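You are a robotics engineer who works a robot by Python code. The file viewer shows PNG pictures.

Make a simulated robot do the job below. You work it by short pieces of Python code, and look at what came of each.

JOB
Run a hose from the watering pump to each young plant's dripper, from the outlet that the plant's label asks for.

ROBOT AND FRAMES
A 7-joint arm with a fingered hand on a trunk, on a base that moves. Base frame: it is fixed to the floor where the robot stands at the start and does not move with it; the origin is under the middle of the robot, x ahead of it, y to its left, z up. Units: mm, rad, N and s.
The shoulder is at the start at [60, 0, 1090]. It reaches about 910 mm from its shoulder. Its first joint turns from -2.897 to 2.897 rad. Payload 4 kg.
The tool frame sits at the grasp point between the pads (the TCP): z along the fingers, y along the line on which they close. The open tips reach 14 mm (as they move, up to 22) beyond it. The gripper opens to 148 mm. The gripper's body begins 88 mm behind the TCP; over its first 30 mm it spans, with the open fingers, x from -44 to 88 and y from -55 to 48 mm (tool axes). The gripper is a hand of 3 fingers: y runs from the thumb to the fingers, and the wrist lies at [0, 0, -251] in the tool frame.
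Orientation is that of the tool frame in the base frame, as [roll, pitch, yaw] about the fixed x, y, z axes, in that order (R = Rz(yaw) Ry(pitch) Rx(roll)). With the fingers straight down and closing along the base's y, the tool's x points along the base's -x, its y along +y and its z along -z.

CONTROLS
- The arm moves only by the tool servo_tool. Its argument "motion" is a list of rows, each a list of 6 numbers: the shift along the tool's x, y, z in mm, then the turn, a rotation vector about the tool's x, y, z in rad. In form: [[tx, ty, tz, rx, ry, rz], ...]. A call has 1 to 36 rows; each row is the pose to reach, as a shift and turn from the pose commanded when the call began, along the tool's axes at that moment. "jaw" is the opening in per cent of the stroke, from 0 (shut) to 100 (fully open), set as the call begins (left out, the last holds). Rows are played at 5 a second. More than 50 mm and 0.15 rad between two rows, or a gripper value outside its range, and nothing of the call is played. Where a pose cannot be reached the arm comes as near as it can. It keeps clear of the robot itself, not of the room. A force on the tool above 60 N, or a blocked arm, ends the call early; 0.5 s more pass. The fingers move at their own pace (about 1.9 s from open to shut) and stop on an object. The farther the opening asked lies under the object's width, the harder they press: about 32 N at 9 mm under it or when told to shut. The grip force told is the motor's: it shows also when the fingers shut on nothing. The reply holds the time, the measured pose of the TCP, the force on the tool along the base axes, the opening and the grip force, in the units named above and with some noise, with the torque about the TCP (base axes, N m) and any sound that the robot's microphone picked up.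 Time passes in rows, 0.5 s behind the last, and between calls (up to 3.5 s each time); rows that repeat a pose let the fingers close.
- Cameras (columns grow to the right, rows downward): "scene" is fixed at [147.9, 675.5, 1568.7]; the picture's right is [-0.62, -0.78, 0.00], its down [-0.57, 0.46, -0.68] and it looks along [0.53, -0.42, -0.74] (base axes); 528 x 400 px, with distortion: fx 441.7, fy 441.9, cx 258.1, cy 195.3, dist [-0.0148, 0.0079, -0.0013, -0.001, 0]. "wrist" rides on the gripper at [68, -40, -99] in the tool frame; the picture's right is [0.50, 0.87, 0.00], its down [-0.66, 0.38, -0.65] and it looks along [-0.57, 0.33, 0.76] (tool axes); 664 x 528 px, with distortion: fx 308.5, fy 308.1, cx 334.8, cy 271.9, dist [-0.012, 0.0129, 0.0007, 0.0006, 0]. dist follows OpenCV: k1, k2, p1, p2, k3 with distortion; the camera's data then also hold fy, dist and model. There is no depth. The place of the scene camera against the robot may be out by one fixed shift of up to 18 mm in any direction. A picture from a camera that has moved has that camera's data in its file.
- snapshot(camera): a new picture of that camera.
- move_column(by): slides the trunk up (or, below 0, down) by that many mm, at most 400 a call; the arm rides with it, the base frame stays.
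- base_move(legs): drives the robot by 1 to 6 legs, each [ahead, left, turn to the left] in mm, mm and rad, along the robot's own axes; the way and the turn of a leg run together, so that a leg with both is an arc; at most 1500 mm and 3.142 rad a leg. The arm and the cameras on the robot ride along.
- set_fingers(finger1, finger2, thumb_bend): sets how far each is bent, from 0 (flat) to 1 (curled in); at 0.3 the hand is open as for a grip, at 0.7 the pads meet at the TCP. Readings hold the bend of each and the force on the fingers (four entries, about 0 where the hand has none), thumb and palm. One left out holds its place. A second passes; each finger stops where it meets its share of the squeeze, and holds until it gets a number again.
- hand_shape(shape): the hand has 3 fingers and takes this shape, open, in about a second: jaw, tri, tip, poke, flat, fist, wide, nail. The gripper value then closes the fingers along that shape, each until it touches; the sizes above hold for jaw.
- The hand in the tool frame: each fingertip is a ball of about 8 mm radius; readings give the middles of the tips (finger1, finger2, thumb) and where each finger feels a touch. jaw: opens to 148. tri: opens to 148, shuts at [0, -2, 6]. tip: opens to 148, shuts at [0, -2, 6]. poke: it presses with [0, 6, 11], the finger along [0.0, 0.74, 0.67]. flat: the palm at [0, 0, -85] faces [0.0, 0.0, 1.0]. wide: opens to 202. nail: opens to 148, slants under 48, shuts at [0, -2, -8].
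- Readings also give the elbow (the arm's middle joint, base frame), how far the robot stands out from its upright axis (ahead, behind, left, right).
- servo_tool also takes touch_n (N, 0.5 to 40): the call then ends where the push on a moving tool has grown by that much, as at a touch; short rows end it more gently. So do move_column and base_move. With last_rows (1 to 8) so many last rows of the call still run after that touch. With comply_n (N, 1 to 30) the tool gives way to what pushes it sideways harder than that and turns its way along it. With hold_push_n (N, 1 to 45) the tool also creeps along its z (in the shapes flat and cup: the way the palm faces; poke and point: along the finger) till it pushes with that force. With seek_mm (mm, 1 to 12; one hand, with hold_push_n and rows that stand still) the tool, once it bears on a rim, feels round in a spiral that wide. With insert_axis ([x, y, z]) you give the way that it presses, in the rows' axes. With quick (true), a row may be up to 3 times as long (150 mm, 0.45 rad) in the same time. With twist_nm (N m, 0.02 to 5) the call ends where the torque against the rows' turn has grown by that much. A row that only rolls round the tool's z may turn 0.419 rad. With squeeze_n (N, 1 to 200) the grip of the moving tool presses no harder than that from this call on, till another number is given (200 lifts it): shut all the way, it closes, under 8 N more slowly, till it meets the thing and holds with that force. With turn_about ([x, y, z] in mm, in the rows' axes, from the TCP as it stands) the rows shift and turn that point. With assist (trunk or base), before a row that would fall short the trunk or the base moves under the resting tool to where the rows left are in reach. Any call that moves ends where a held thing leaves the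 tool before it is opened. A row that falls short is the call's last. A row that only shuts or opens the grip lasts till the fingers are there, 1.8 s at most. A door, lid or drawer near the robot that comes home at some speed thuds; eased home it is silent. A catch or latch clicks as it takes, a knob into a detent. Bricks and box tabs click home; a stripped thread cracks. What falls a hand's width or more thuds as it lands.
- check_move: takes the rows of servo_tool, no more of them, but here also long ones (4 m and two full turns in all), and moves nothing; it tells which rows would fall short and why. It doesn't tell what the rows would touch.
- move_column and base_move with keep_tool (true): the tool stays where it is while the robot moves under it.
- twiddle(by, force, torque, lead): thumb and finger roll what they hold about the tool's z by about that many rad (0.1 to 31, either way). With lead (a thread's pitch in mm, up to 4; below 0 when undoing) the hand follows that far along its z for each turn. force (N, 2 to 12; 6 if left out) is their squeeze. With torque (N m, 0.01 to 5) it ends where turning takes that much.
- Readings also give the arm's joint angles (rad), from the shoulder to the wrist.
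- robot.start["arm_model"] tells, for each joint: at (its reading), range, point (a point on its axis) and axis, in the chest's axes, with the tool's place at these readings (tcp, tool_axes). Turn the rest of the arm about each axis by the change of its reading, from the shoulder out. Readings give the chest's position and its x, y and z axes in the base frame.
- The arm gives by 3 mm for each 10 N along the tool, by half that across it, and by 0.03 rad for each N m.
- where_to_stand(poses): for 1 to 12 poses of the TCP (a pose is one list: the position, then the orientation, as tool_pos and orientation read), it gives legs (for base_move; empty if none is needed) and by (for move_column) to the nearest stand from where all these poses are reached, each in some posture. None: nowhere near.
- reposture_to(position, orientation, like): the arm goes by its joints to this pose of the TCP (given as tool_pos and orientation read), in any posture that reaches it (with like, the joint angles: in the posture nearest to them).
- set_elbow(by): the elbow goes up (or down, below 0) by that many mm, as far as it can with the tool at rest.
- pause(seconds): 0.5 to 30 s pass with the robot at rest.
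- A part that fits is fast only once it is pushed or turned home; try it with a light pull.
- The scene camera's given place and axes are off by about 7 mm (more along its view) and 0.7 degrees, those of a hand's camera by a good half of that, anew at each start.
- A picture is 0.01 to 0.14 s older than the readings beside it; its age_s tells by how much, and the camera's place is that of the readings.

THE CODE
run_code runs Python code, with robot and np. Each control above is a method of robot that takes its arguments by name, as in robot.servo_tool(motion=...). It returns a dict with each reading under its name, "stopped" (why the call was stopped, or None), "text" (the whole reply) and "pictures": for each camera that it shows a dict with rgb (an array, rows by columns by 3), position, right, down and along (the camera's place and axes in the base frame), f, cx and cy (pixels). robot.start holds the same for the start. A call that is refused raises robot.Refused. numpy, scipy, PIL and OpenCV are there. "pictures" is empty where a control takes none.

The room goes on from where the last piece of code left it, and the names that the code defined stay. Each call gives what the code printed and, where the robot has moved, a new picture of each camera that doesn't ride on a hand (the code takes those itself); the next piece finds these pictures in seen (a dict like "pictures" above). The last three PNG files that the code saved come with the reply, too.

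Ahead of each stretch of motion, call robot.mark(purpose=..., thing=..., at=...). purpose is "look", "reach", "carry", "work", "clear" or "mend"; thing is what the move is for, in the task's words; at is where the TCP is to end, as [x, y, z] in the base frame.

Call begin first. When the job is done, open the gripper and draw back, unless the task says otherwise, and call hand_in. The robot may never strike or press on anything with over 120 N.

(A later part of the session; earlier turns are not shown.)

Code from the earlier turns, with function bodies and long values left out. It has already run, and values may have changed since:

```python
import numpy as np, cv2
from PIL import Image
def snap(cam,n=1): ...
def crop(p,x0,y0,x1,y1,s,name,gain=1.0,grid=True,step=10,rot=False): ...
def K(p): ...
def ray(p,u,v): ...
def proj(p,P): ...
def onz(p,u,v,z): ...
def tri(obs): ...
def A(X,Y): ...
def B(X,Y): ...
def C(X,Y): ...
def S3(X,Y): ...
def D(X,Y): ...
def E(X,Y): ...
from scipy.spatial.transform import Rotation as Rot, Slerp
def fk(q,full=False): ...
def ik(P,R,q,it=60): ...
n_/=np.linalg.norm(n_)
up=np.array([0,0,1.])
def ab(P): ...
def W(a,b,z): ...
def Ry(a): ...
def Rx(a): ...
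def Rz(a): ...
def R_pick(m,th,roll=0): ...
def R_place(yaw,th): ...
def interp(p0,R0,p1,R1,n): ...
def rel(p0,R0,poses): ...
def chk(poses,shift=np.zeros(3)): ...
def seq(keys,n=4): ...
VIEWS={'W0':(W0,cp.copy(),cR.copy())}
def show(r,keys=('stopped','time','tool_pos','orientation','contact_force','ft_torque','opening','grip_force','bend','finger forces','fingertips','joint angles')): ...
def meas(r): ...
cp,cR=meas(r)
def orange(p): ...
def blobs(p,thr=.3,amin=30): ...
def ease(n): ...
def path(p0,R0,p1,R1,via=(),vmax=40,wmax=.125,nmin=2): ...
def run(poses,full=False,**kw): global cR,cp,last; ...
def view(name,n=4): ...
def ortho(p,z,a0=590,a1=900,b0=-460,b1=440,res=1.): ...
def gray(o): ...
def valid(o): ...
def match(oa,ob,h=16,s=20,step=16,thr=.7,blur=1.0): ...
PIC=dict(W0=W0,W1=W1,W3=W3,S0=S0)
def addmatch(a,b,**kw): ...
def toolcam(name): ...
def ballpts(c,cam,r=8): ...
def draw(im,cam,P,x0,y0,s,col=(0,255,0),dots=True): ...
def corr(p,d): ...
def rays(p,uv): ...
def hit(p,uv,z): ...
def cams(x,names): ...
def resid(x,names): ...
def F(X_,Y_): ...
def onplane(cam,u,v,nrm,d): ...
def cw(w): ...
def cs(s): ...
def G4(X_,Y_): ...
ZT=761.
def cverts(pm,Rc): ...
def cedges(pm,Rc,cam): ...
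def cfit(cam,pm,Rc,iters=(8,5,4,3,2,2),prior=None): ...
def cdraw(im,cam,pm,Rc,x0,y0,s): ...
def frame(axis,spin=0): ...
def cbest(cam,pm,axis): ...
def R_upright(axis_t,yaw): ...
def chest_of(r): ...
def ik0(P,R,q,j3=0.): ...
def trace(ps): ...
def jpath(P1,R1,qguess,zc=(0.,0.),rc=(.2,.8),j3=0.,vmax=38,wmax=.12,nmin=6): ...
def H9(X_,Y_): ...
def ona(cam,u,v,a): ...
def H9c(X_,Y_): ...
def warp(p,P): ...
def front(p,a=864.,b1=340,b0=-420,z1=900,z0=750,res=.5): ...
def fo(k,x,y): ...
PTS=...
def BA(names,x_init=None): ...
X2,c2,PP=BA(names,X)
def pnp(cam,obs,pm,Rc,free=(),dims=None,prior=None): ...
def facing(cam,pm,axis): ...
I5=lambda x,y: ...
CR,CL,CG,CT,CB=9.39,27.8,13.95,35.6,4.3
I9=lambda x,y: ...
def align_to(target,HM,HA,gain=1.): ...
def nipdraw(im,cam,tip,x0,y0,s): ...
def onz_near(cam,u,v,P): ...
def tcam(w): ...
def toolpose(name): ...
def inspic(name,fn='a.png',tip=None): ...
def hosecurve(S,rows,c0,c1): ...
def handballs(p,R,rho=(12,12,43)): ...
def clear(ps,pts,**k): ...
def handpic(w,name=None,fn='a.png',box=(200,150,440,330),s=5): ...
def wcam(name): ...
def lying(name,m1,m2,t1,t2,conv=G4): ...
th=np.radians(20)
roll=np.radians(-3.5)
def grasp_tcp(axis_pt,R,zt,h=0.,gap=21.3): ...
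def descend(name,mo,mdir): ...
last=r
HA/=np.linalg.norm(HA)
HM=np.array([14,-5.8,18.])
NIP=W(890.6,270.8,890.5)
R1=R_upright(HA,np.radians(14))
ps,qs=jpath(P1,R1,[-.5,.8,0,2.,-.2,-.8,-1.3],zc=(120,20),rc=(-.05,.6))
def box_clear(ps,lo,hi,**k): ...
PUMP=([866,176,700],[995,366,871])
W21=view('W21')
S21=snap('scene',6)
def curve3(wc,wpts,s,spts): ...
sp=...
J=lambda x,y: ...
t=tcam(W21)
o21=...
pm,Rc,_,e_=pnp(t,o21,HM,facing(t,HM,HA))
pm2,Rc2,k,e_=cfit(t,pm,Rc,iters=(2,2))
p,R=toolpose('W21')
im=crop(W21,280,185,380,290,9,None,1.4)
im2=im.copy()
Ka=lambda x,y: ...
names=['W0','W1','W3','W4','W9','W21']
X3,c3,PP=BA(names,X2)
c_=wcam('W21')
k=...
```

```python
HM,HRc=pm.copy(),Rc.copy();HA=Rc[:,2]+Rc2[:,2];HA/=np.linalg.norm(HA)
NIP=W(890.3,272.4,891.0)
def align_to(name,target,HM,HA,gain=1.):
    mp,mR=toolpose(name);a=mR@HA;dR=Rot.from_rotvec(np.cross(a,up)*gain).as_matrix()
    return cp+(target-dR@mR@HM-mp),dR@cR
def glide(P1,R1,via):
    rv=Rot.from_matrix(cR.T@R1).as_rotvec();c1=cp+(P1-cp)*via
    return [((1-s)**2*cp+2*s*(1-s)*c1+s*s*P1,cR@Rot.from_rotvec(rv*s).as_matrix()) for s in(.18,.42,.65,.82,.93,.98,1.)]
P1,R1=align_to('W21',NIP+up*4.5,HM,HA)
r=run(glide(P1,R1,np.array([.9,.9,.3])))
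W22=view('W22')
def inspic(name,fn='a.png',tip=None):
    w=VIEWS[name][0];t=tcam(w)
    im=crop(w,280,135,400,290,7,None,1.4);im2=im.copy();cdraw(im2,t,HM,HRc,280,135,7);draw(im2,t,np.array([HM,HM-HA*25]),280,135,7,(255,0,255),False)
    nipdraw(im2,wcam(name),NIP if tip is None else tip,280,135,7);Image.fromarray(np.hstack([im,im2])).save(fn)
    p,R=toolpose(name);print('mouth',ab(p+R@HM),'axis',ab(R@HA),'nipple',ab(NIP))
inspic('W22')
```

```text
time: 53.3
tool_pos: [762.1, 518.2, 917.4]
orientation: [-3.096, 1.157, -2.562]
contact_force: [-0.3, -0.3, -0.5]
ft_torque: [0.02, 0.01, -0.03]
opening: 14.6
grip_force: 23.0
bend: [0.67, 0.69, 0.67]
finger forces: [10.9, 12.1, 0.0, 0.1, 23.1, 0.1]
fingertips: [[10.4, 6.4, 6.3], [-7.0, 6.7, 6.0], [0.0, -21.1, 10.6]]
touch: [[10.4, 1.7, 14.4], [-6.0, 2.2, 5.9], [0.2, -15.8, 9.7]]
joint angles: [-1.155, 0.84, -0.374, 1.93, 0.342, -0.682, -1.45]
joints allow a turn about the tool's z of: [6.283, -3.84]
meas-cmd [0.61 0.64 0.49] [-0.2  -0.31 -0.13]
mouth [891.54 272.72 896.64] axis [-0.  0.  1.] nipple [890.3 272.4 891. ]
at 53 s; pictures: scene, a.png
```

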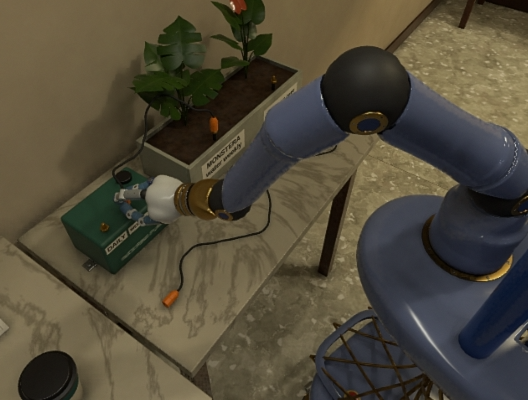

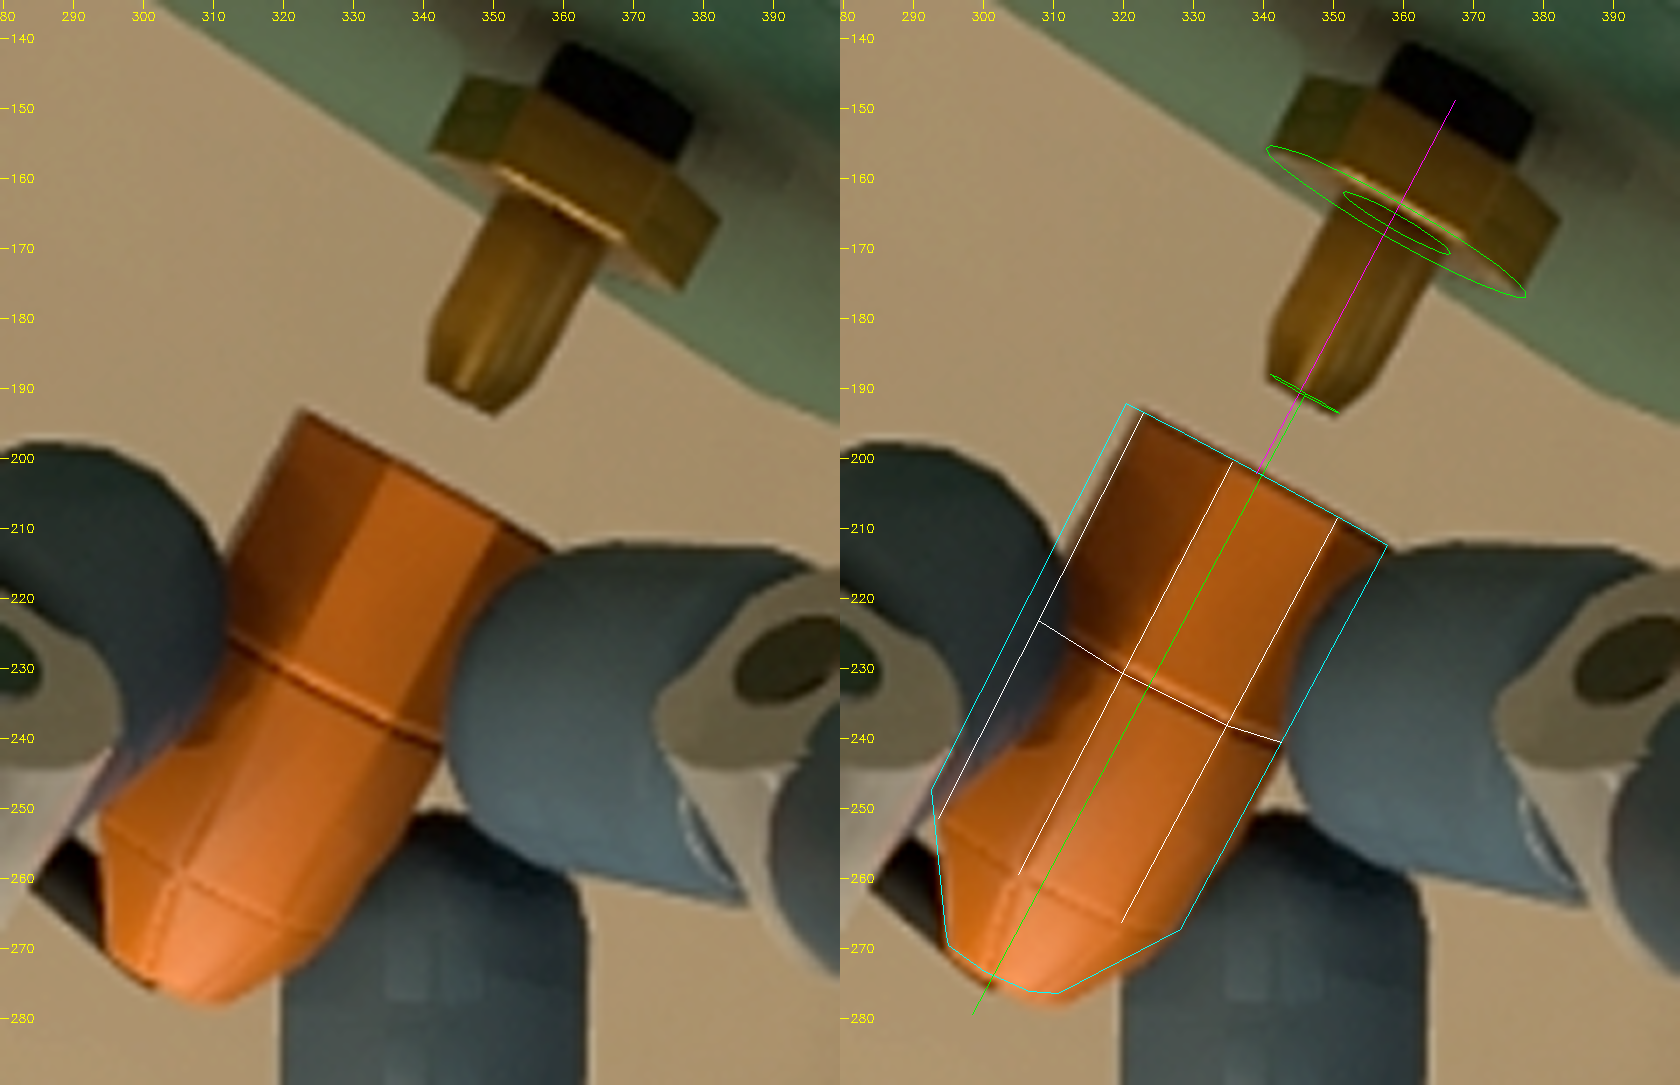

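```python
def insert(name,d=np.zeros(3),push=17.5):
    p,R=toolpose(name);gap=(p+R@HM-NIP)[2];tot=gap+4.8
    zs=np.linspace(0,tot,int(np.ceil(tot/1.5))+1)[1:]
    r=run([(cp+d*min(1,i/2)-up*z,cR) for i,z in enumerate(zs,1)],touch_n=4)
    if r['stopped']: return r
    zs=np.linspace(0,push,11)[1:];ps=[(cp-up*z,cR) for z in zs]
    return run(ps,touch_n=24)
robot.mark(purpose='work',thing='push the short hose onto the WEEKLY outlet',at=list(map(float,cp-up*21)))
r=insert('W22')
W23=view('W23');inspic('W23');crop(W23,200,100,520,340,4,'b.png',1.4,step=20)
```

```text
time: 55.5
tool_pos: [761.3, 516.8, 908.1]
orientation: [-3.095, 1.157, -2.562]
contact_force: [-1.3, -0.2, 0.7]
ft_torque: [-0.02, -0.01, 0.02]
opening: 13.7
grip_force: 23.3
bend: [0.68, 0.69, 0.67]
finger forces: [11.0, 11.9, 0.1, 0.1, 23.5, 0.0]
fingertips: [[8.7, 6.4, 5.6], [-7.0, 6.7, 6.0], [0.0, -21.1, 10.6]]
touch: [[9.8, 1.5, 14.0], [-7.0, 2.6, 6.2], [0.1, -17.2, 10.0]]
joint angles: [-1.154, 0.866, -0.37, 1.923, 0.344, -0.698, -1.442]
joints allow a turn about the tool's z of: [6.283, -3.84]
stopped in row 7: the force on the tool changed by as much as was asked; the commanded pose now lies on the row's line, as far along as the tool got
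meas-cmd [0. 0. 0.] [0. 0. 0.]
mouth [890.25 272.27 888.38] axis [-0.  0.  1.] nipple [890.3 272.4 891. ]
at 56 s; pictures: scene, a.png, b.png
```

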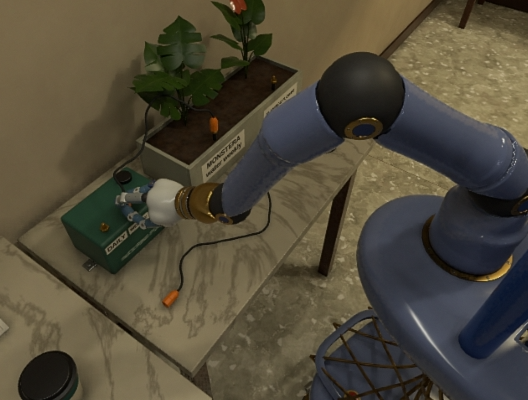

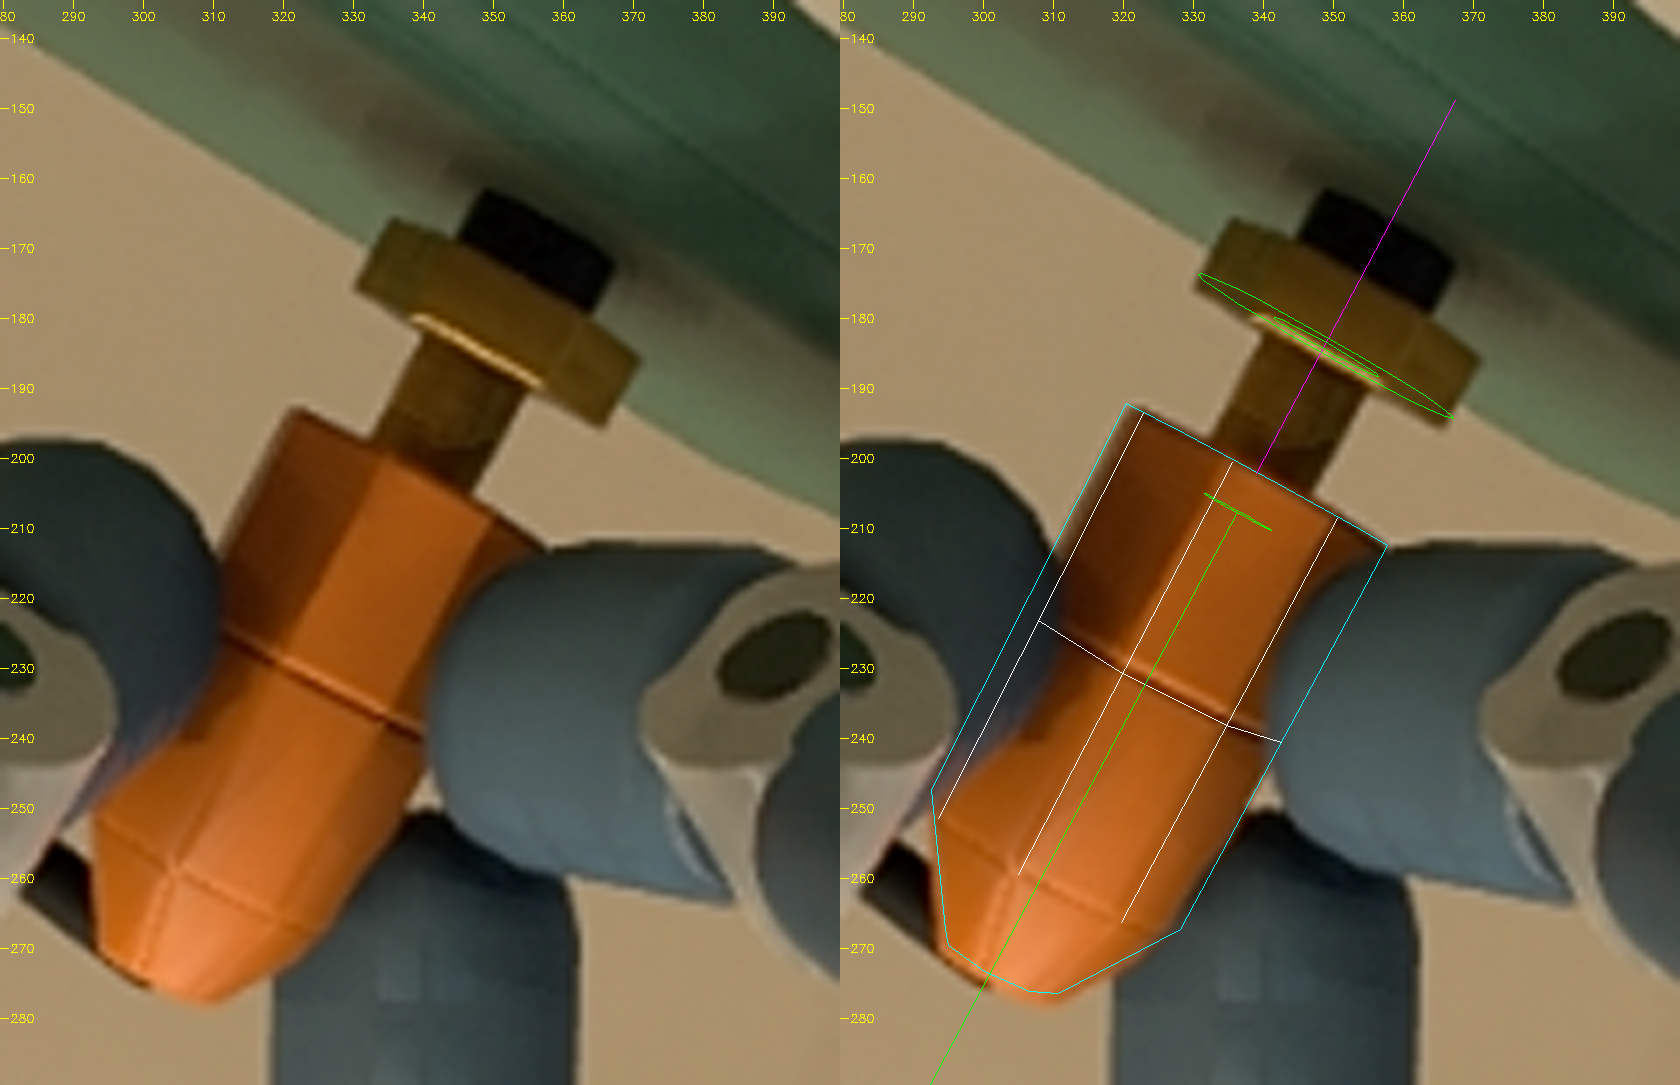

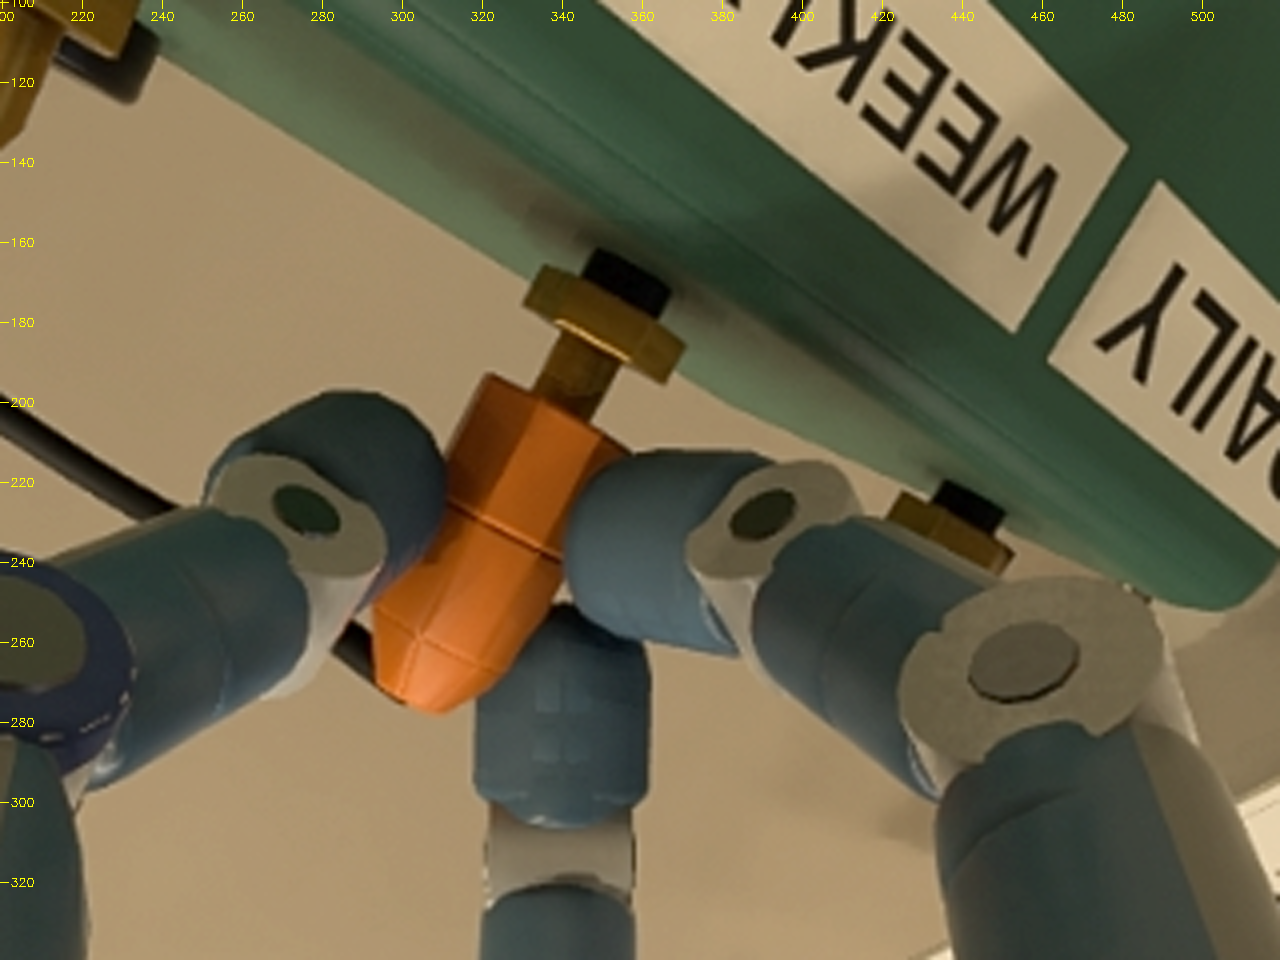

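```python
d=-Rz(.24)@n_*.8
zs=[1.5,3.3,5.2,7.1,9,11,13,14.8,16.4,17.8,19]
r=run([(cp+d*min(1,i/2)-up*z,cR) for i,z in enumerate(zs,1)],touch_n=26)
W24=view('W24');inspic('W24')
```

```text
time: 58.0
tool_pos: [761.0, 515.6, 898.0]
orientation: [-3.081, 1.175, -2.549]
contact_force: [2.1, 0.8, 19.0]
ft_torque: [-0.08, -0.34, 0.04]
opening: 13.7
grip_force: 23.1
bend: [0.7, 0.68, 0.67]
finger forces: [10.6, 12.4, 0.1, 0.0, 22.7, 0.0]
fingertips: [[7.1, 6.4, 4.9], [-9.2, 5.9, 5.7], [0.2, -21.7, 9.9]]
touch: [[7.1, 1.5, 14.1], [-9.5, 0.7, 7.2], [-0.3, -17.1, 11.3]]
joint angles: [-1.154, 0.904, -0.367, 1.915, 0.351, -0.74, -1.435]
joints allow a turn about the tool's z of: [6.283, -3.665]
heard: snap
meas-cmd [ 0.39 -0.79  8.9 ] [ 0.31 -1.03  0.01]
mouth [890.02 271.   876.74] axis [-0.02  0.    1.  ] nipple [890.3 272.4 891. ]
at 58 s; pictures: scene, a.png
```

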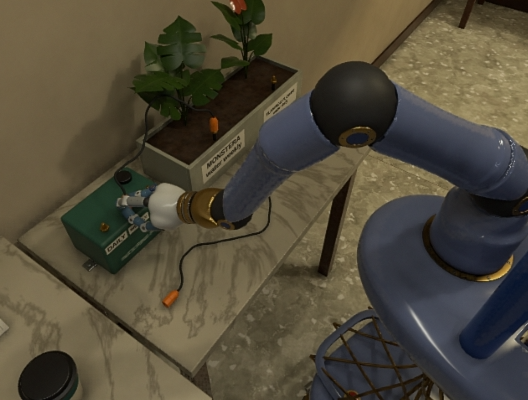

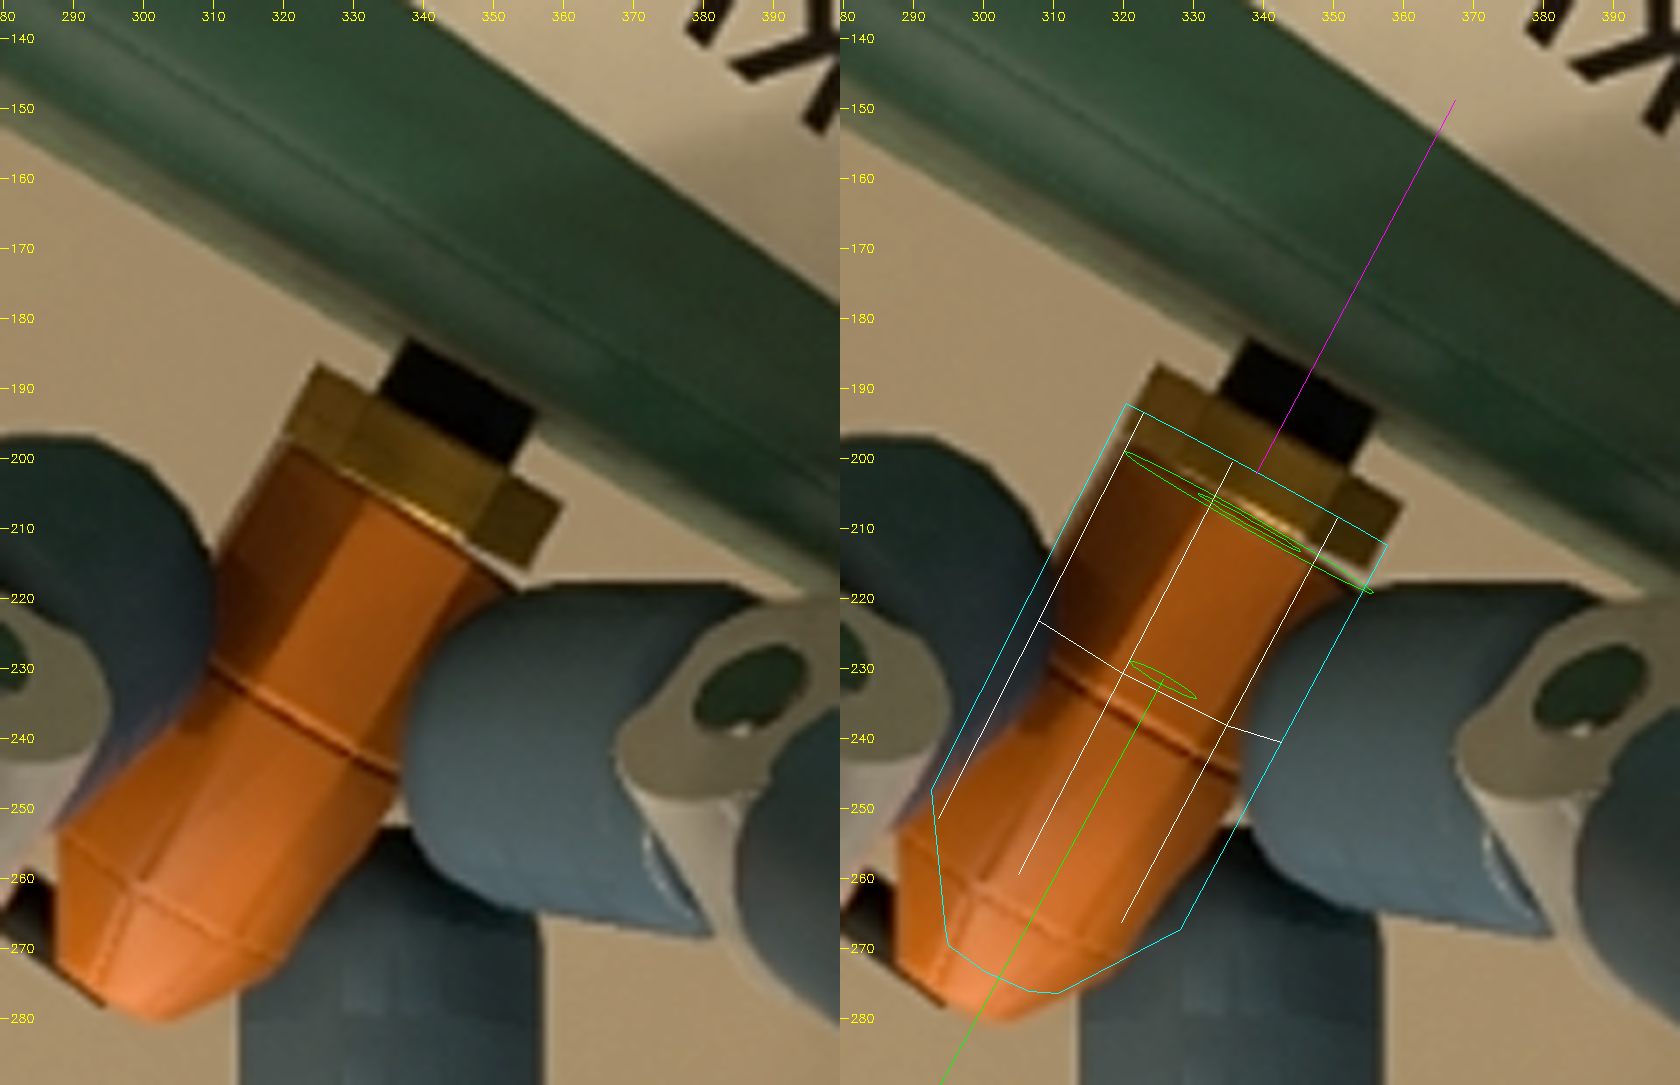

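```python
r=run([(cp+up*z,cR) for z in (4,8,11.5,13.5,14.3,14.3)])
W25=view('W25');inspic('W25')
fz=r['contact_force'][2]
if fz<-2.0:
    robot.mark(purpose='clear',thing='short hose connector on the WEEKLY outlet',at=list(map(float,cp-cR[:,2]*55)))
    r=robot.set_fingers(finger1=0.655,finger2=0.63,thumb_bend=0.51);last=r;show(r)
    W26=view('W26');crop(W26,200,100,520,340,4,'b.png',1.4,step=20)
```

```text
time: 59.3
tool_pos: [761.7, 517.0, 900.5]
orientation: [-3.094, 1.153, -2.561]
contact_force: [2.6, 2.2, -6.7]
ft_torque: [0.0, 0.01, -0.01]
opening: 14.3
grip_force: 21.8
bend: [0.69, 0.69, 0.67]
finger forces: [10.0, 11.7, 0.1, 0.0, 22.2, 0.0]
fingertips: [[9.2, 4.9, 6.2], [-8.4, 5.1, 6.3], [0.2, -21.8, 11.1]]
touch: [[9.5, 1.7, 14.7], [-8.2, 0.8, 7.1], [-0.7, -17.5, 11.1]]
joint angles: [-1.15, 0.88, -0.367, 1.92, 0.34, -0.703, -1.435]
joints allow a turn about the tool's z of: [6.283, -3.84]
meas-cmd [ 1.09  0.61 -2.9 ] [-0.14  0.18  0.  ]
mouth [890.53 272.01 879.7 ] axis [0.   0.01 1.  ] nipple [890.3 272.4 891. ]
stopped: None
time: 60.5
tool_pos: [761.5, 515.7, 904.0]
orientation: [-3.095, 1.158, -2.56]
contact_force: [0.0, -0.5, -0.1]
ft_torque: [-0.04, 0.0, -0.01]
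opening: 39.6
grip_force: 0.1
bend: [0.65, 0.63, 0.51]
finger forces: [0.1, 0.0, 0.0, 0.0, 0.0, 0.0]
fingertips: [[14.9, 9.6, 5.9], [-18.5, 11.6, 6.1], [0.3, -44.1, 6.9]]
joint angles: [-1.152, 0.874, -0.368, 1.923, 0.342, -0.707, -1.436]
at 60 s; pictures: scene, a.png, b.png
```

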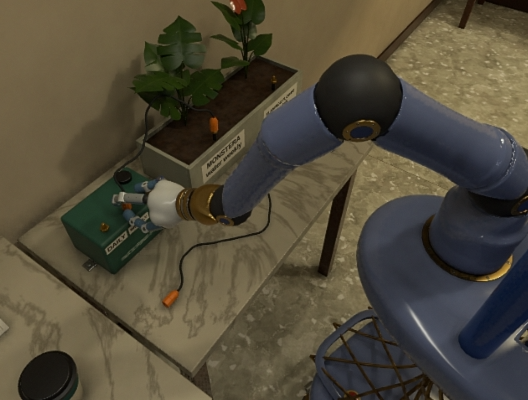

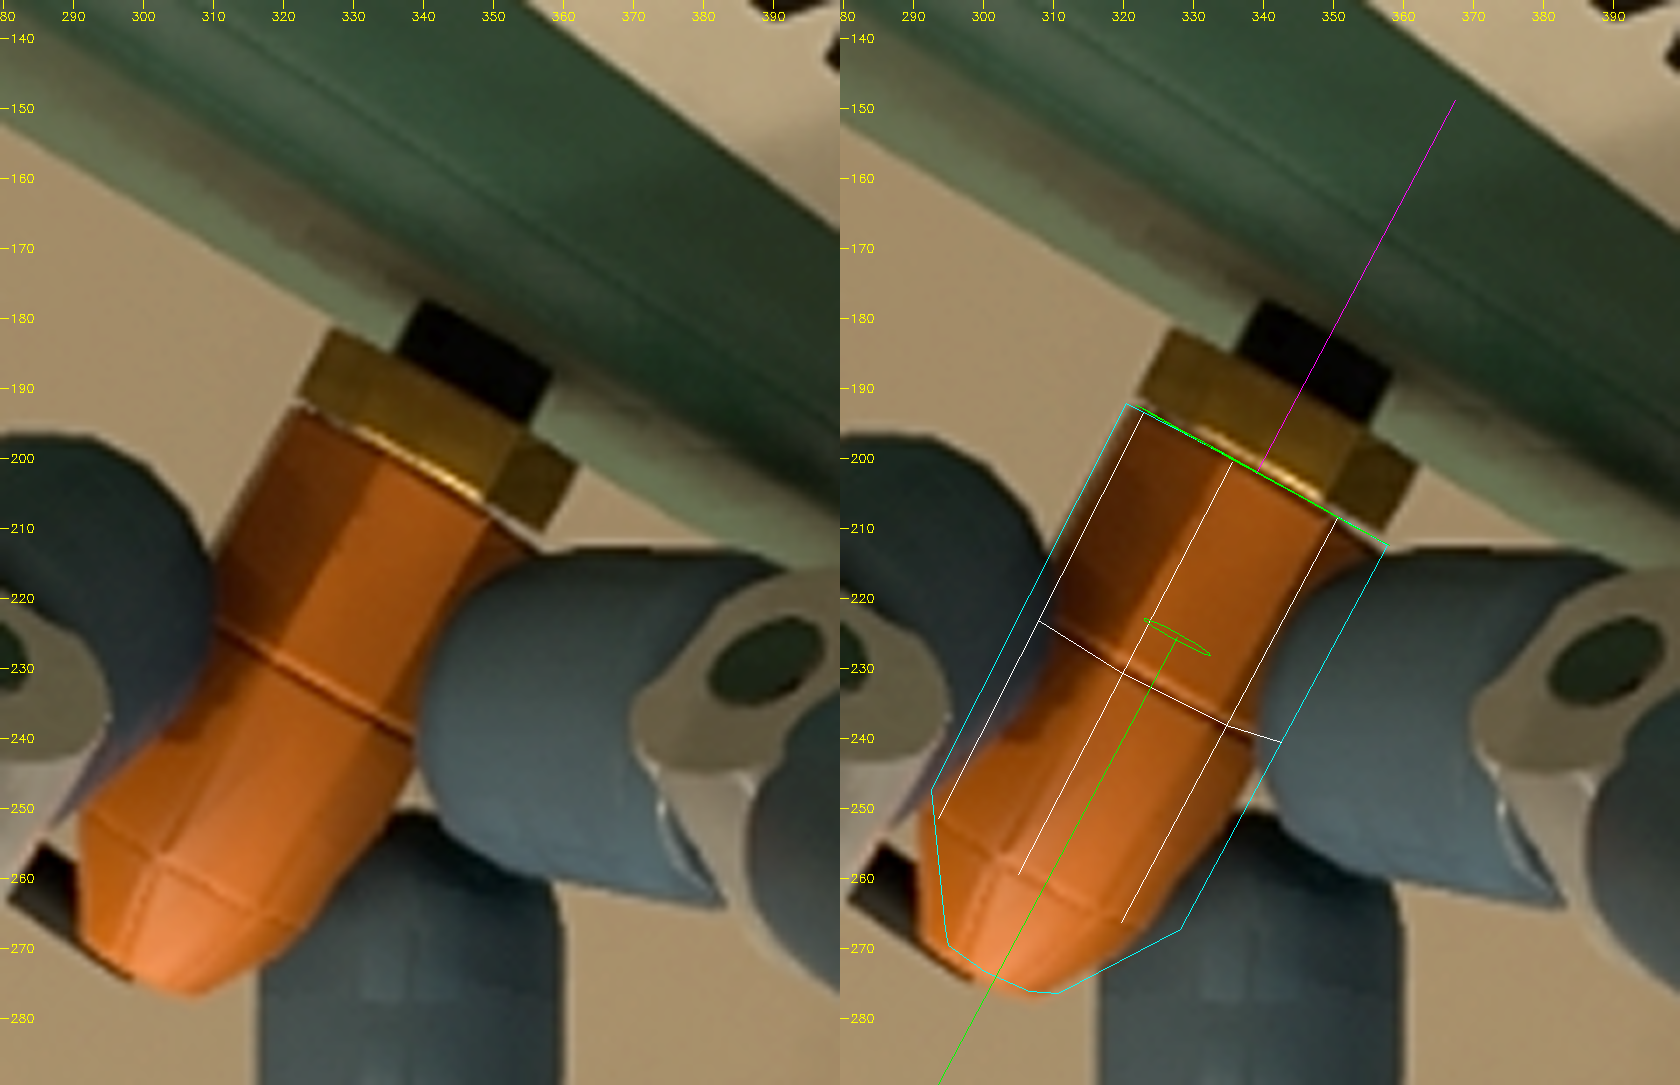

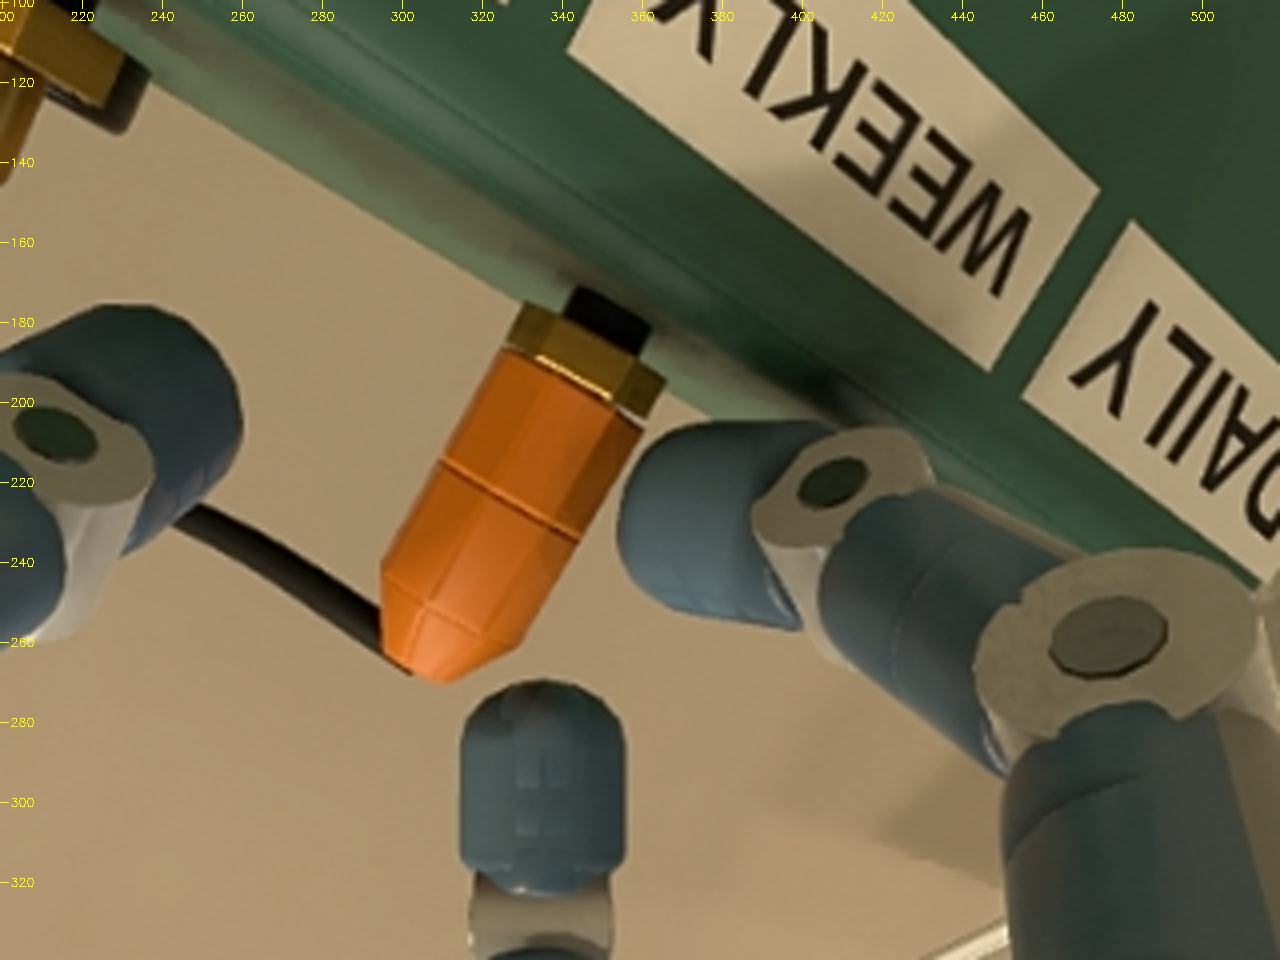

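```python
S26=snap('scene',6);s=cs(S26)
print([(ab(onz(s,*b[0],770)),b[1]) for b in blobs(S26)])
m_=onz(s,*D(183,415),770);b_=onz(s,*D(332,250),770);print(ab(m_),ab(b_))
c18=wcam('W18');print('from W18 back end',ab(onz(c18,*G4(1072,207),770)))
mdir=(m_-b_)/np.linalg.norm(m_-b_);Rg=R_pick(mdir,th,roll);G=m_-mdir*17.3;hov=grasp_tcp(G,Rg,ZT,42)
cp_,cR_=cp.copy(),cR.copy()
pre=[(cp-cR[:,2]*z,cR) for z in(4,12,22)]
cp=pre[-1][0];ps,qs=jpath(hov,Rg,[-.7,.9,0,1.5,.6,.8,-.2],zc=(25,60),rc=(1.2,1.1),j3=-.1);cp=cp_
ps=pre+ps
for (p,R),q in zip(ps[3:],qs):print(ab(p).round(),q)
CONW=np.array([W(890.3,272.4,z) for z in range(880,916,5)])
print(np.array(clear(ps,CONW,rho=(18,22,43)))-9);print(box_clear(ps,*PUMP,rho=(18,22,43)))
ck=robot.check_move(motion=rel(cp,cR,ps))['text'];print(ck)
```

```text
[(array([1396.08, -790.27,  770.  ]), 110), (array([1004.94, -148.58,  770.  ]), 76), (array([730.82, 335.23, 770.  ]), 145)]
[730.12 353.02 770.  ] [730.77 315.35 770.  ]
from W18 back end [729.98 320.02 770.  ]
[854. 267. 914.] [-1.18  0.8  -0.36  2.02  0.36 -0.71 -1.41]
[850. 261. 916.] [-1.17  0.77 -0.36  2.03  0.37 -0.67 -1.37]
[845. 256. 917.] [-1.16  0.74 -0.35  2.05  0.38 -0.62 -1.32]
[839. 252. 918.] [-1.14  0.71 -0.34  2.06  0.4  -0.57 -1.27]
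[834. 248. 918.] [-1.13  0.68 -0.33  2.07  0.41 -0.52 -1.21]
[828. 246. 918.] [-1.12  0.65 -0.31  2.07  0.43 -0.46 -1.15]
[822. 245. 916.] [-1.1   0.63 -0.3   2.07  0.44 -0.4  -1.08]
[816. 245. 914.] [-1.09  0.61 -0.29  2.06  0.46 -0.33 -1.01]
[810. 247. 911.] [-1.07  0.6  -0.27  2.05  0.48 -0.26 -0.94]
[804. 250. 906.] [-1.06  0.59 -0.26  2.03  0.5  -0.19 -0.87]
[798. 254. 901.] [-1.04  0.6  -0.24  2.01  0.51 -0.12 -0.79]
[793. 260. 895.] [-1.03  0.6  -0.23  1.98  0.53 -0.05 -0.72]
[788. 266. 888.] [-1.01  0.61 -0.21  1.95  0.55  0.02 -0.64]
[783. 273. 881.] [-0.99  0.63 -0.2   1.92  0.57  0.09 -0.57]
[778. 281. 874.] [-0.98  0.65 -0.18  1.88  0.59  0.15 -0.5 ]
[773. 288. 866.] [-0.96  0.68 -0.17  1.84  0.61  0.22 -0.43]
[768. 296. 858.] [-0.95  0.7  -0.16  1.81  0.62  0.28 -0.36]
[764. 304. 850.] [-0.94  0.73 -0.15  1.77  0.64  0.34 -0.3 ]
[760. 311. 843.] [-0.92  0.76 -0.13  1.73  0.65  0.39 -0.24]
[756. 318. 836.] [-0.91  0.79 -0.12  1.69  0.66  0.44 -0.19]
[752. 324. 830.] [-0.9   0.81 -0.11  1.66  0.68  0.49 -0.14]
[749. 330. 825.] [-0.89  0.84 -0.11  1.63  0.69  0.53 -0.1 ]
[746. 334. 821.] [-0.88  0.86 -0.1   1.6   0.69  0.56 -0.07]
[ 0  3 10 11 13 17 23 28 33 38 43 47 51 55 59 62 65 69 73 78 83 87 91 94
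 93 92]
[5, 10, 17, 20, 25, 28, 29, 32, 36, 42, 48, 52, 51, 50, 49, 50, 53, 56, 58, 63, 67, 71, 75, 79, 83, 86]
every row is in reach
fingertips at the last pose, as now bent (base frame): [[623.0, 552.0, 821.0], [635.0, 522.0, 810.0], [577.0, 522.0, 813.0]]
at 60 s; pictures: scene
```

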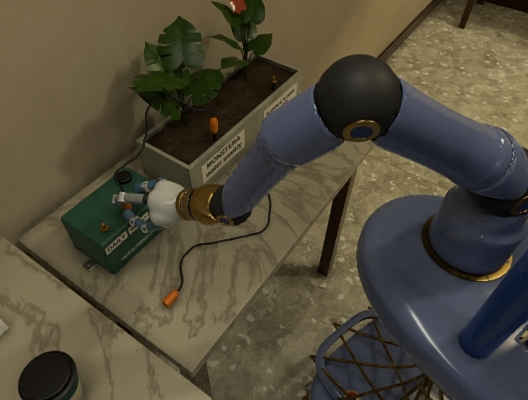

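```python
robot.mark(purpose='reach',thing='long hose, pump end',at=list(map(float,grasp_tcp(G,Rg,ZT))))
r=run(ps)
r=robot.set_fingers(finger1=0.69,finger2=0.69);last=r;show(r)
W27=view('W27');S27=snap('scene',4);handpic(W27);crop(S27,60,80,260,330,4,'b.png',1.4,step=20)
```

```text
time: 66.1
tool_pos: [620.4, 534.9, 819.4]
orientation: [3.077, -0.347, 1.907]
contact_force: [0.3, 0.0, -0.9]
ft_torque: [-0.01, 0.02, -0.01]
opening: 39.7
grip_force: 0.0
bend: [0.65, 0.63, 0.51]
finger forces: [0.0, 0.0, 0.0, 0.0, 0.1, 0.0]
fingertips: [[14.9, 9.6, 5.9], [-19.5, 10.4, 5.7], [0.3, -44.1, 6.9]]
joint angles: [-1.054, 0.892, -0.349, 1.599, 0.962, 0.668, -0.236]
joints allow a turn about the tool's z of: [3.316, -4.189]
meas-cmd [ 1.4   0.86 -1.18] [-0.08 -0.01  0.34]
stopped: None
time: 66.9
tool_pos: [620.7, 534.7, 819.5]
orientation: [3.075, -0.347, 1.907]
contact_force: [0.3, 0.3, -0.4]
ft_torque: [0.02, 0.01, -0.01]
opening: 34.2
grip_force: 0.1
bend: [0.69, 0.69, 0.51]
finger forces: [0.0, 0.0, 0.1, 0.1, 0.0, 0.1]
fingertips: [[8.7, 4.8, 5.5], [-8.1, 4.3, 6.4], [0.6, -42.8, 5.8]]
joint angles: [-1.054, 0.892, -0.347, 1.599, 0.962, 0.667, -0.237]
at 67 s; pictures: scene, a.png, b.png
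```

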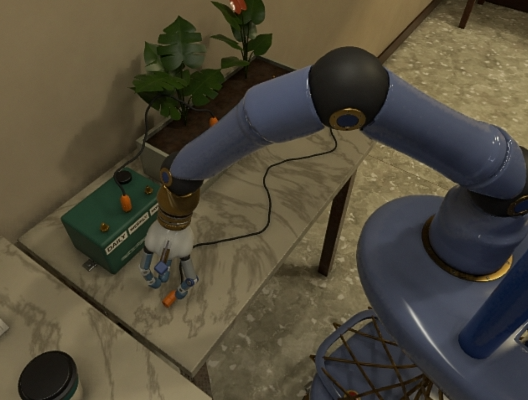

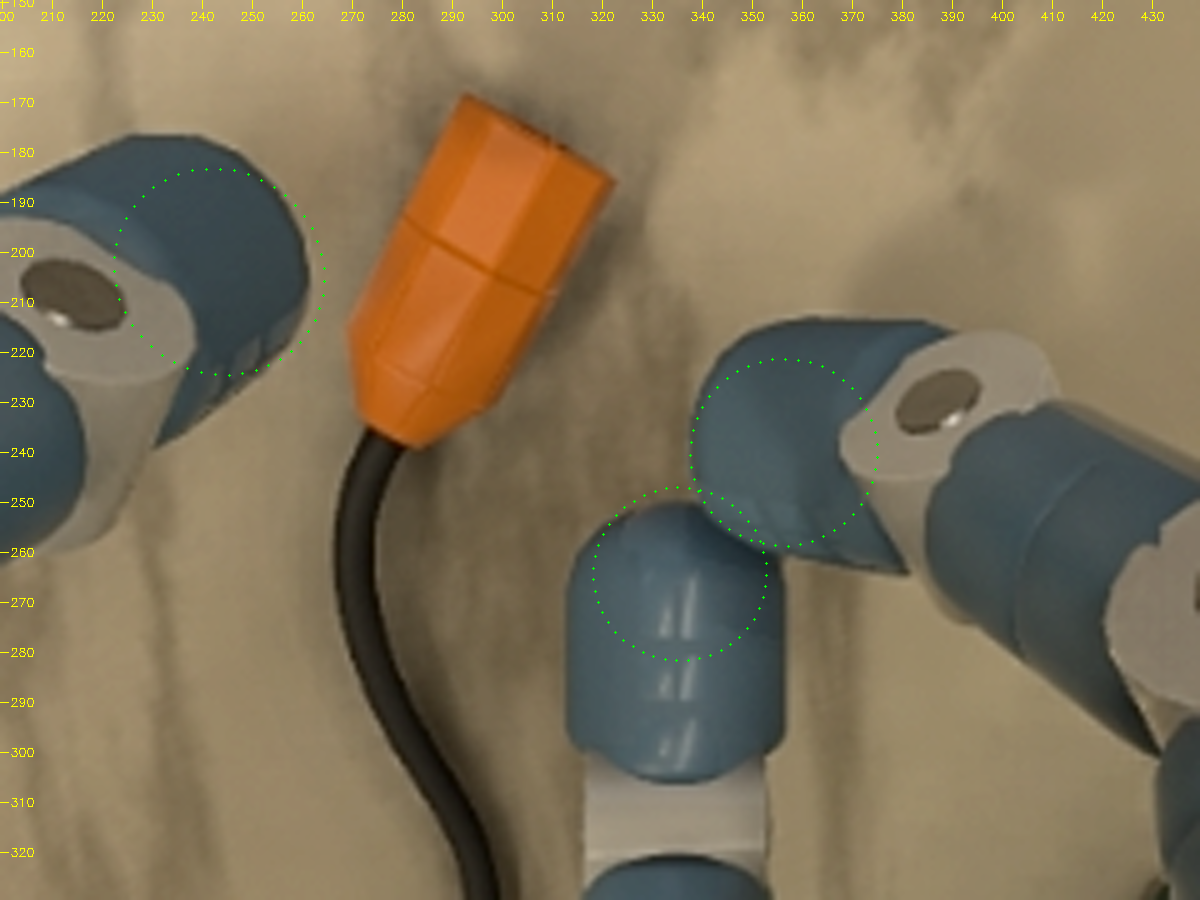

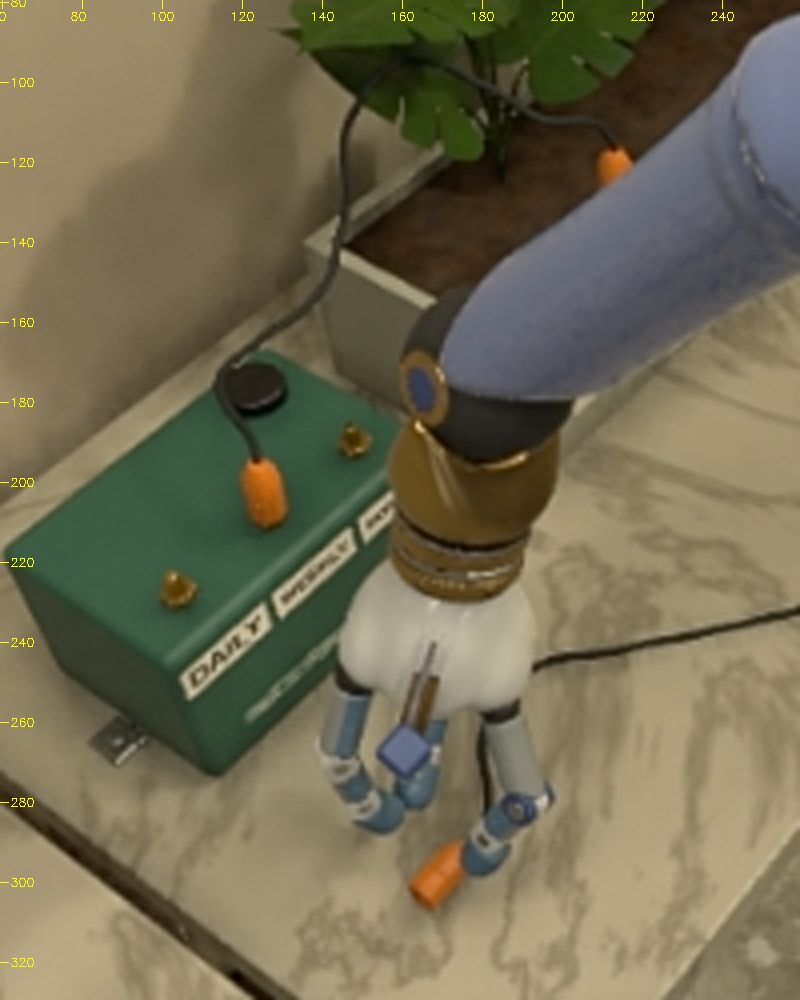

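```python
mo,mdir=lying('W27',(464,93),(616,180),(347,325),(497,402))
def grasp_tcp(axis_pt,R,zt,h=0.,gap=20.6):
    tips=np.array([[8.6,5.2,6],[-8.6,5.2,6],[0,-43.5,6]]);mid=R@np.array([0,5.2,6])
    low=min((R@t_)[2] for t_ in tips)
    side=R[:,1].copy();side[2]=0;side/=np.linalg.norm(side)
    P=axis_pt+side*gap-mid;P[2]=zt+9.3+h-low;return P
r=descend('W27',mo,mdir)
W28=view('W28');handpic(W28)
def tipsrel(name,mo,mdir):
    p,R=toolpose(name)
    for c_ in last['fingertips']:
        q=p+R@np.array(c_);print('along',round((q-mo)@-mdir,1),'side',round((q-mo)@np.cross(-up,mdir),1),'z',round(q[2],1))
tipsrel('W28',mo,mdir)
```

```text
mouth [730.48 355.59 770.5 ] dir [0. 1. 0.] width 18.4 len 27.7
target [745.51 336.21 778.58] rows 19
time: 71.1
tool_pos: [616.6, 533.7, 778.1]
orientation: [3.079, -0.346, 1.882]
contact_force: [-0.5, -0.1, 1.9]
ft_torque: [-0.03, 0.04, 0.0]
opening: 32.4
grip_force: 0.7
bend: [0.69, 0.69, 0.51]
finger forces: [0.0, 0.0, 0.0, 0.1, 1.2, 0.0]
fingertips: [[8.7, 4.8, 5.5], [-8.1, 4.3, 6.4], [0.4, -42.0, 5.9]]
touch: [-, -, [-4.4, -45.6, 14.4]]
joint angles: [-1.021, 0.969, -0.288, 1.592, 1.014, 0.588, -0.279]
joints allow a turn about the tool's z of: [3.316, -4.189]
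stopped in row 18: the force on the tool changed by as much as was asked; the commanded pose now lies on the row's line, as far along as the tool got
meas-cmd [0. 0. 0.] [0. 0. 0.]
along 11.0 side 18.4 z 775.8
along 26.5 side 18.3 z 769.2
along 18.7 side -28.1 z 769.8
at 71 s; pictures: scene, a.png
```

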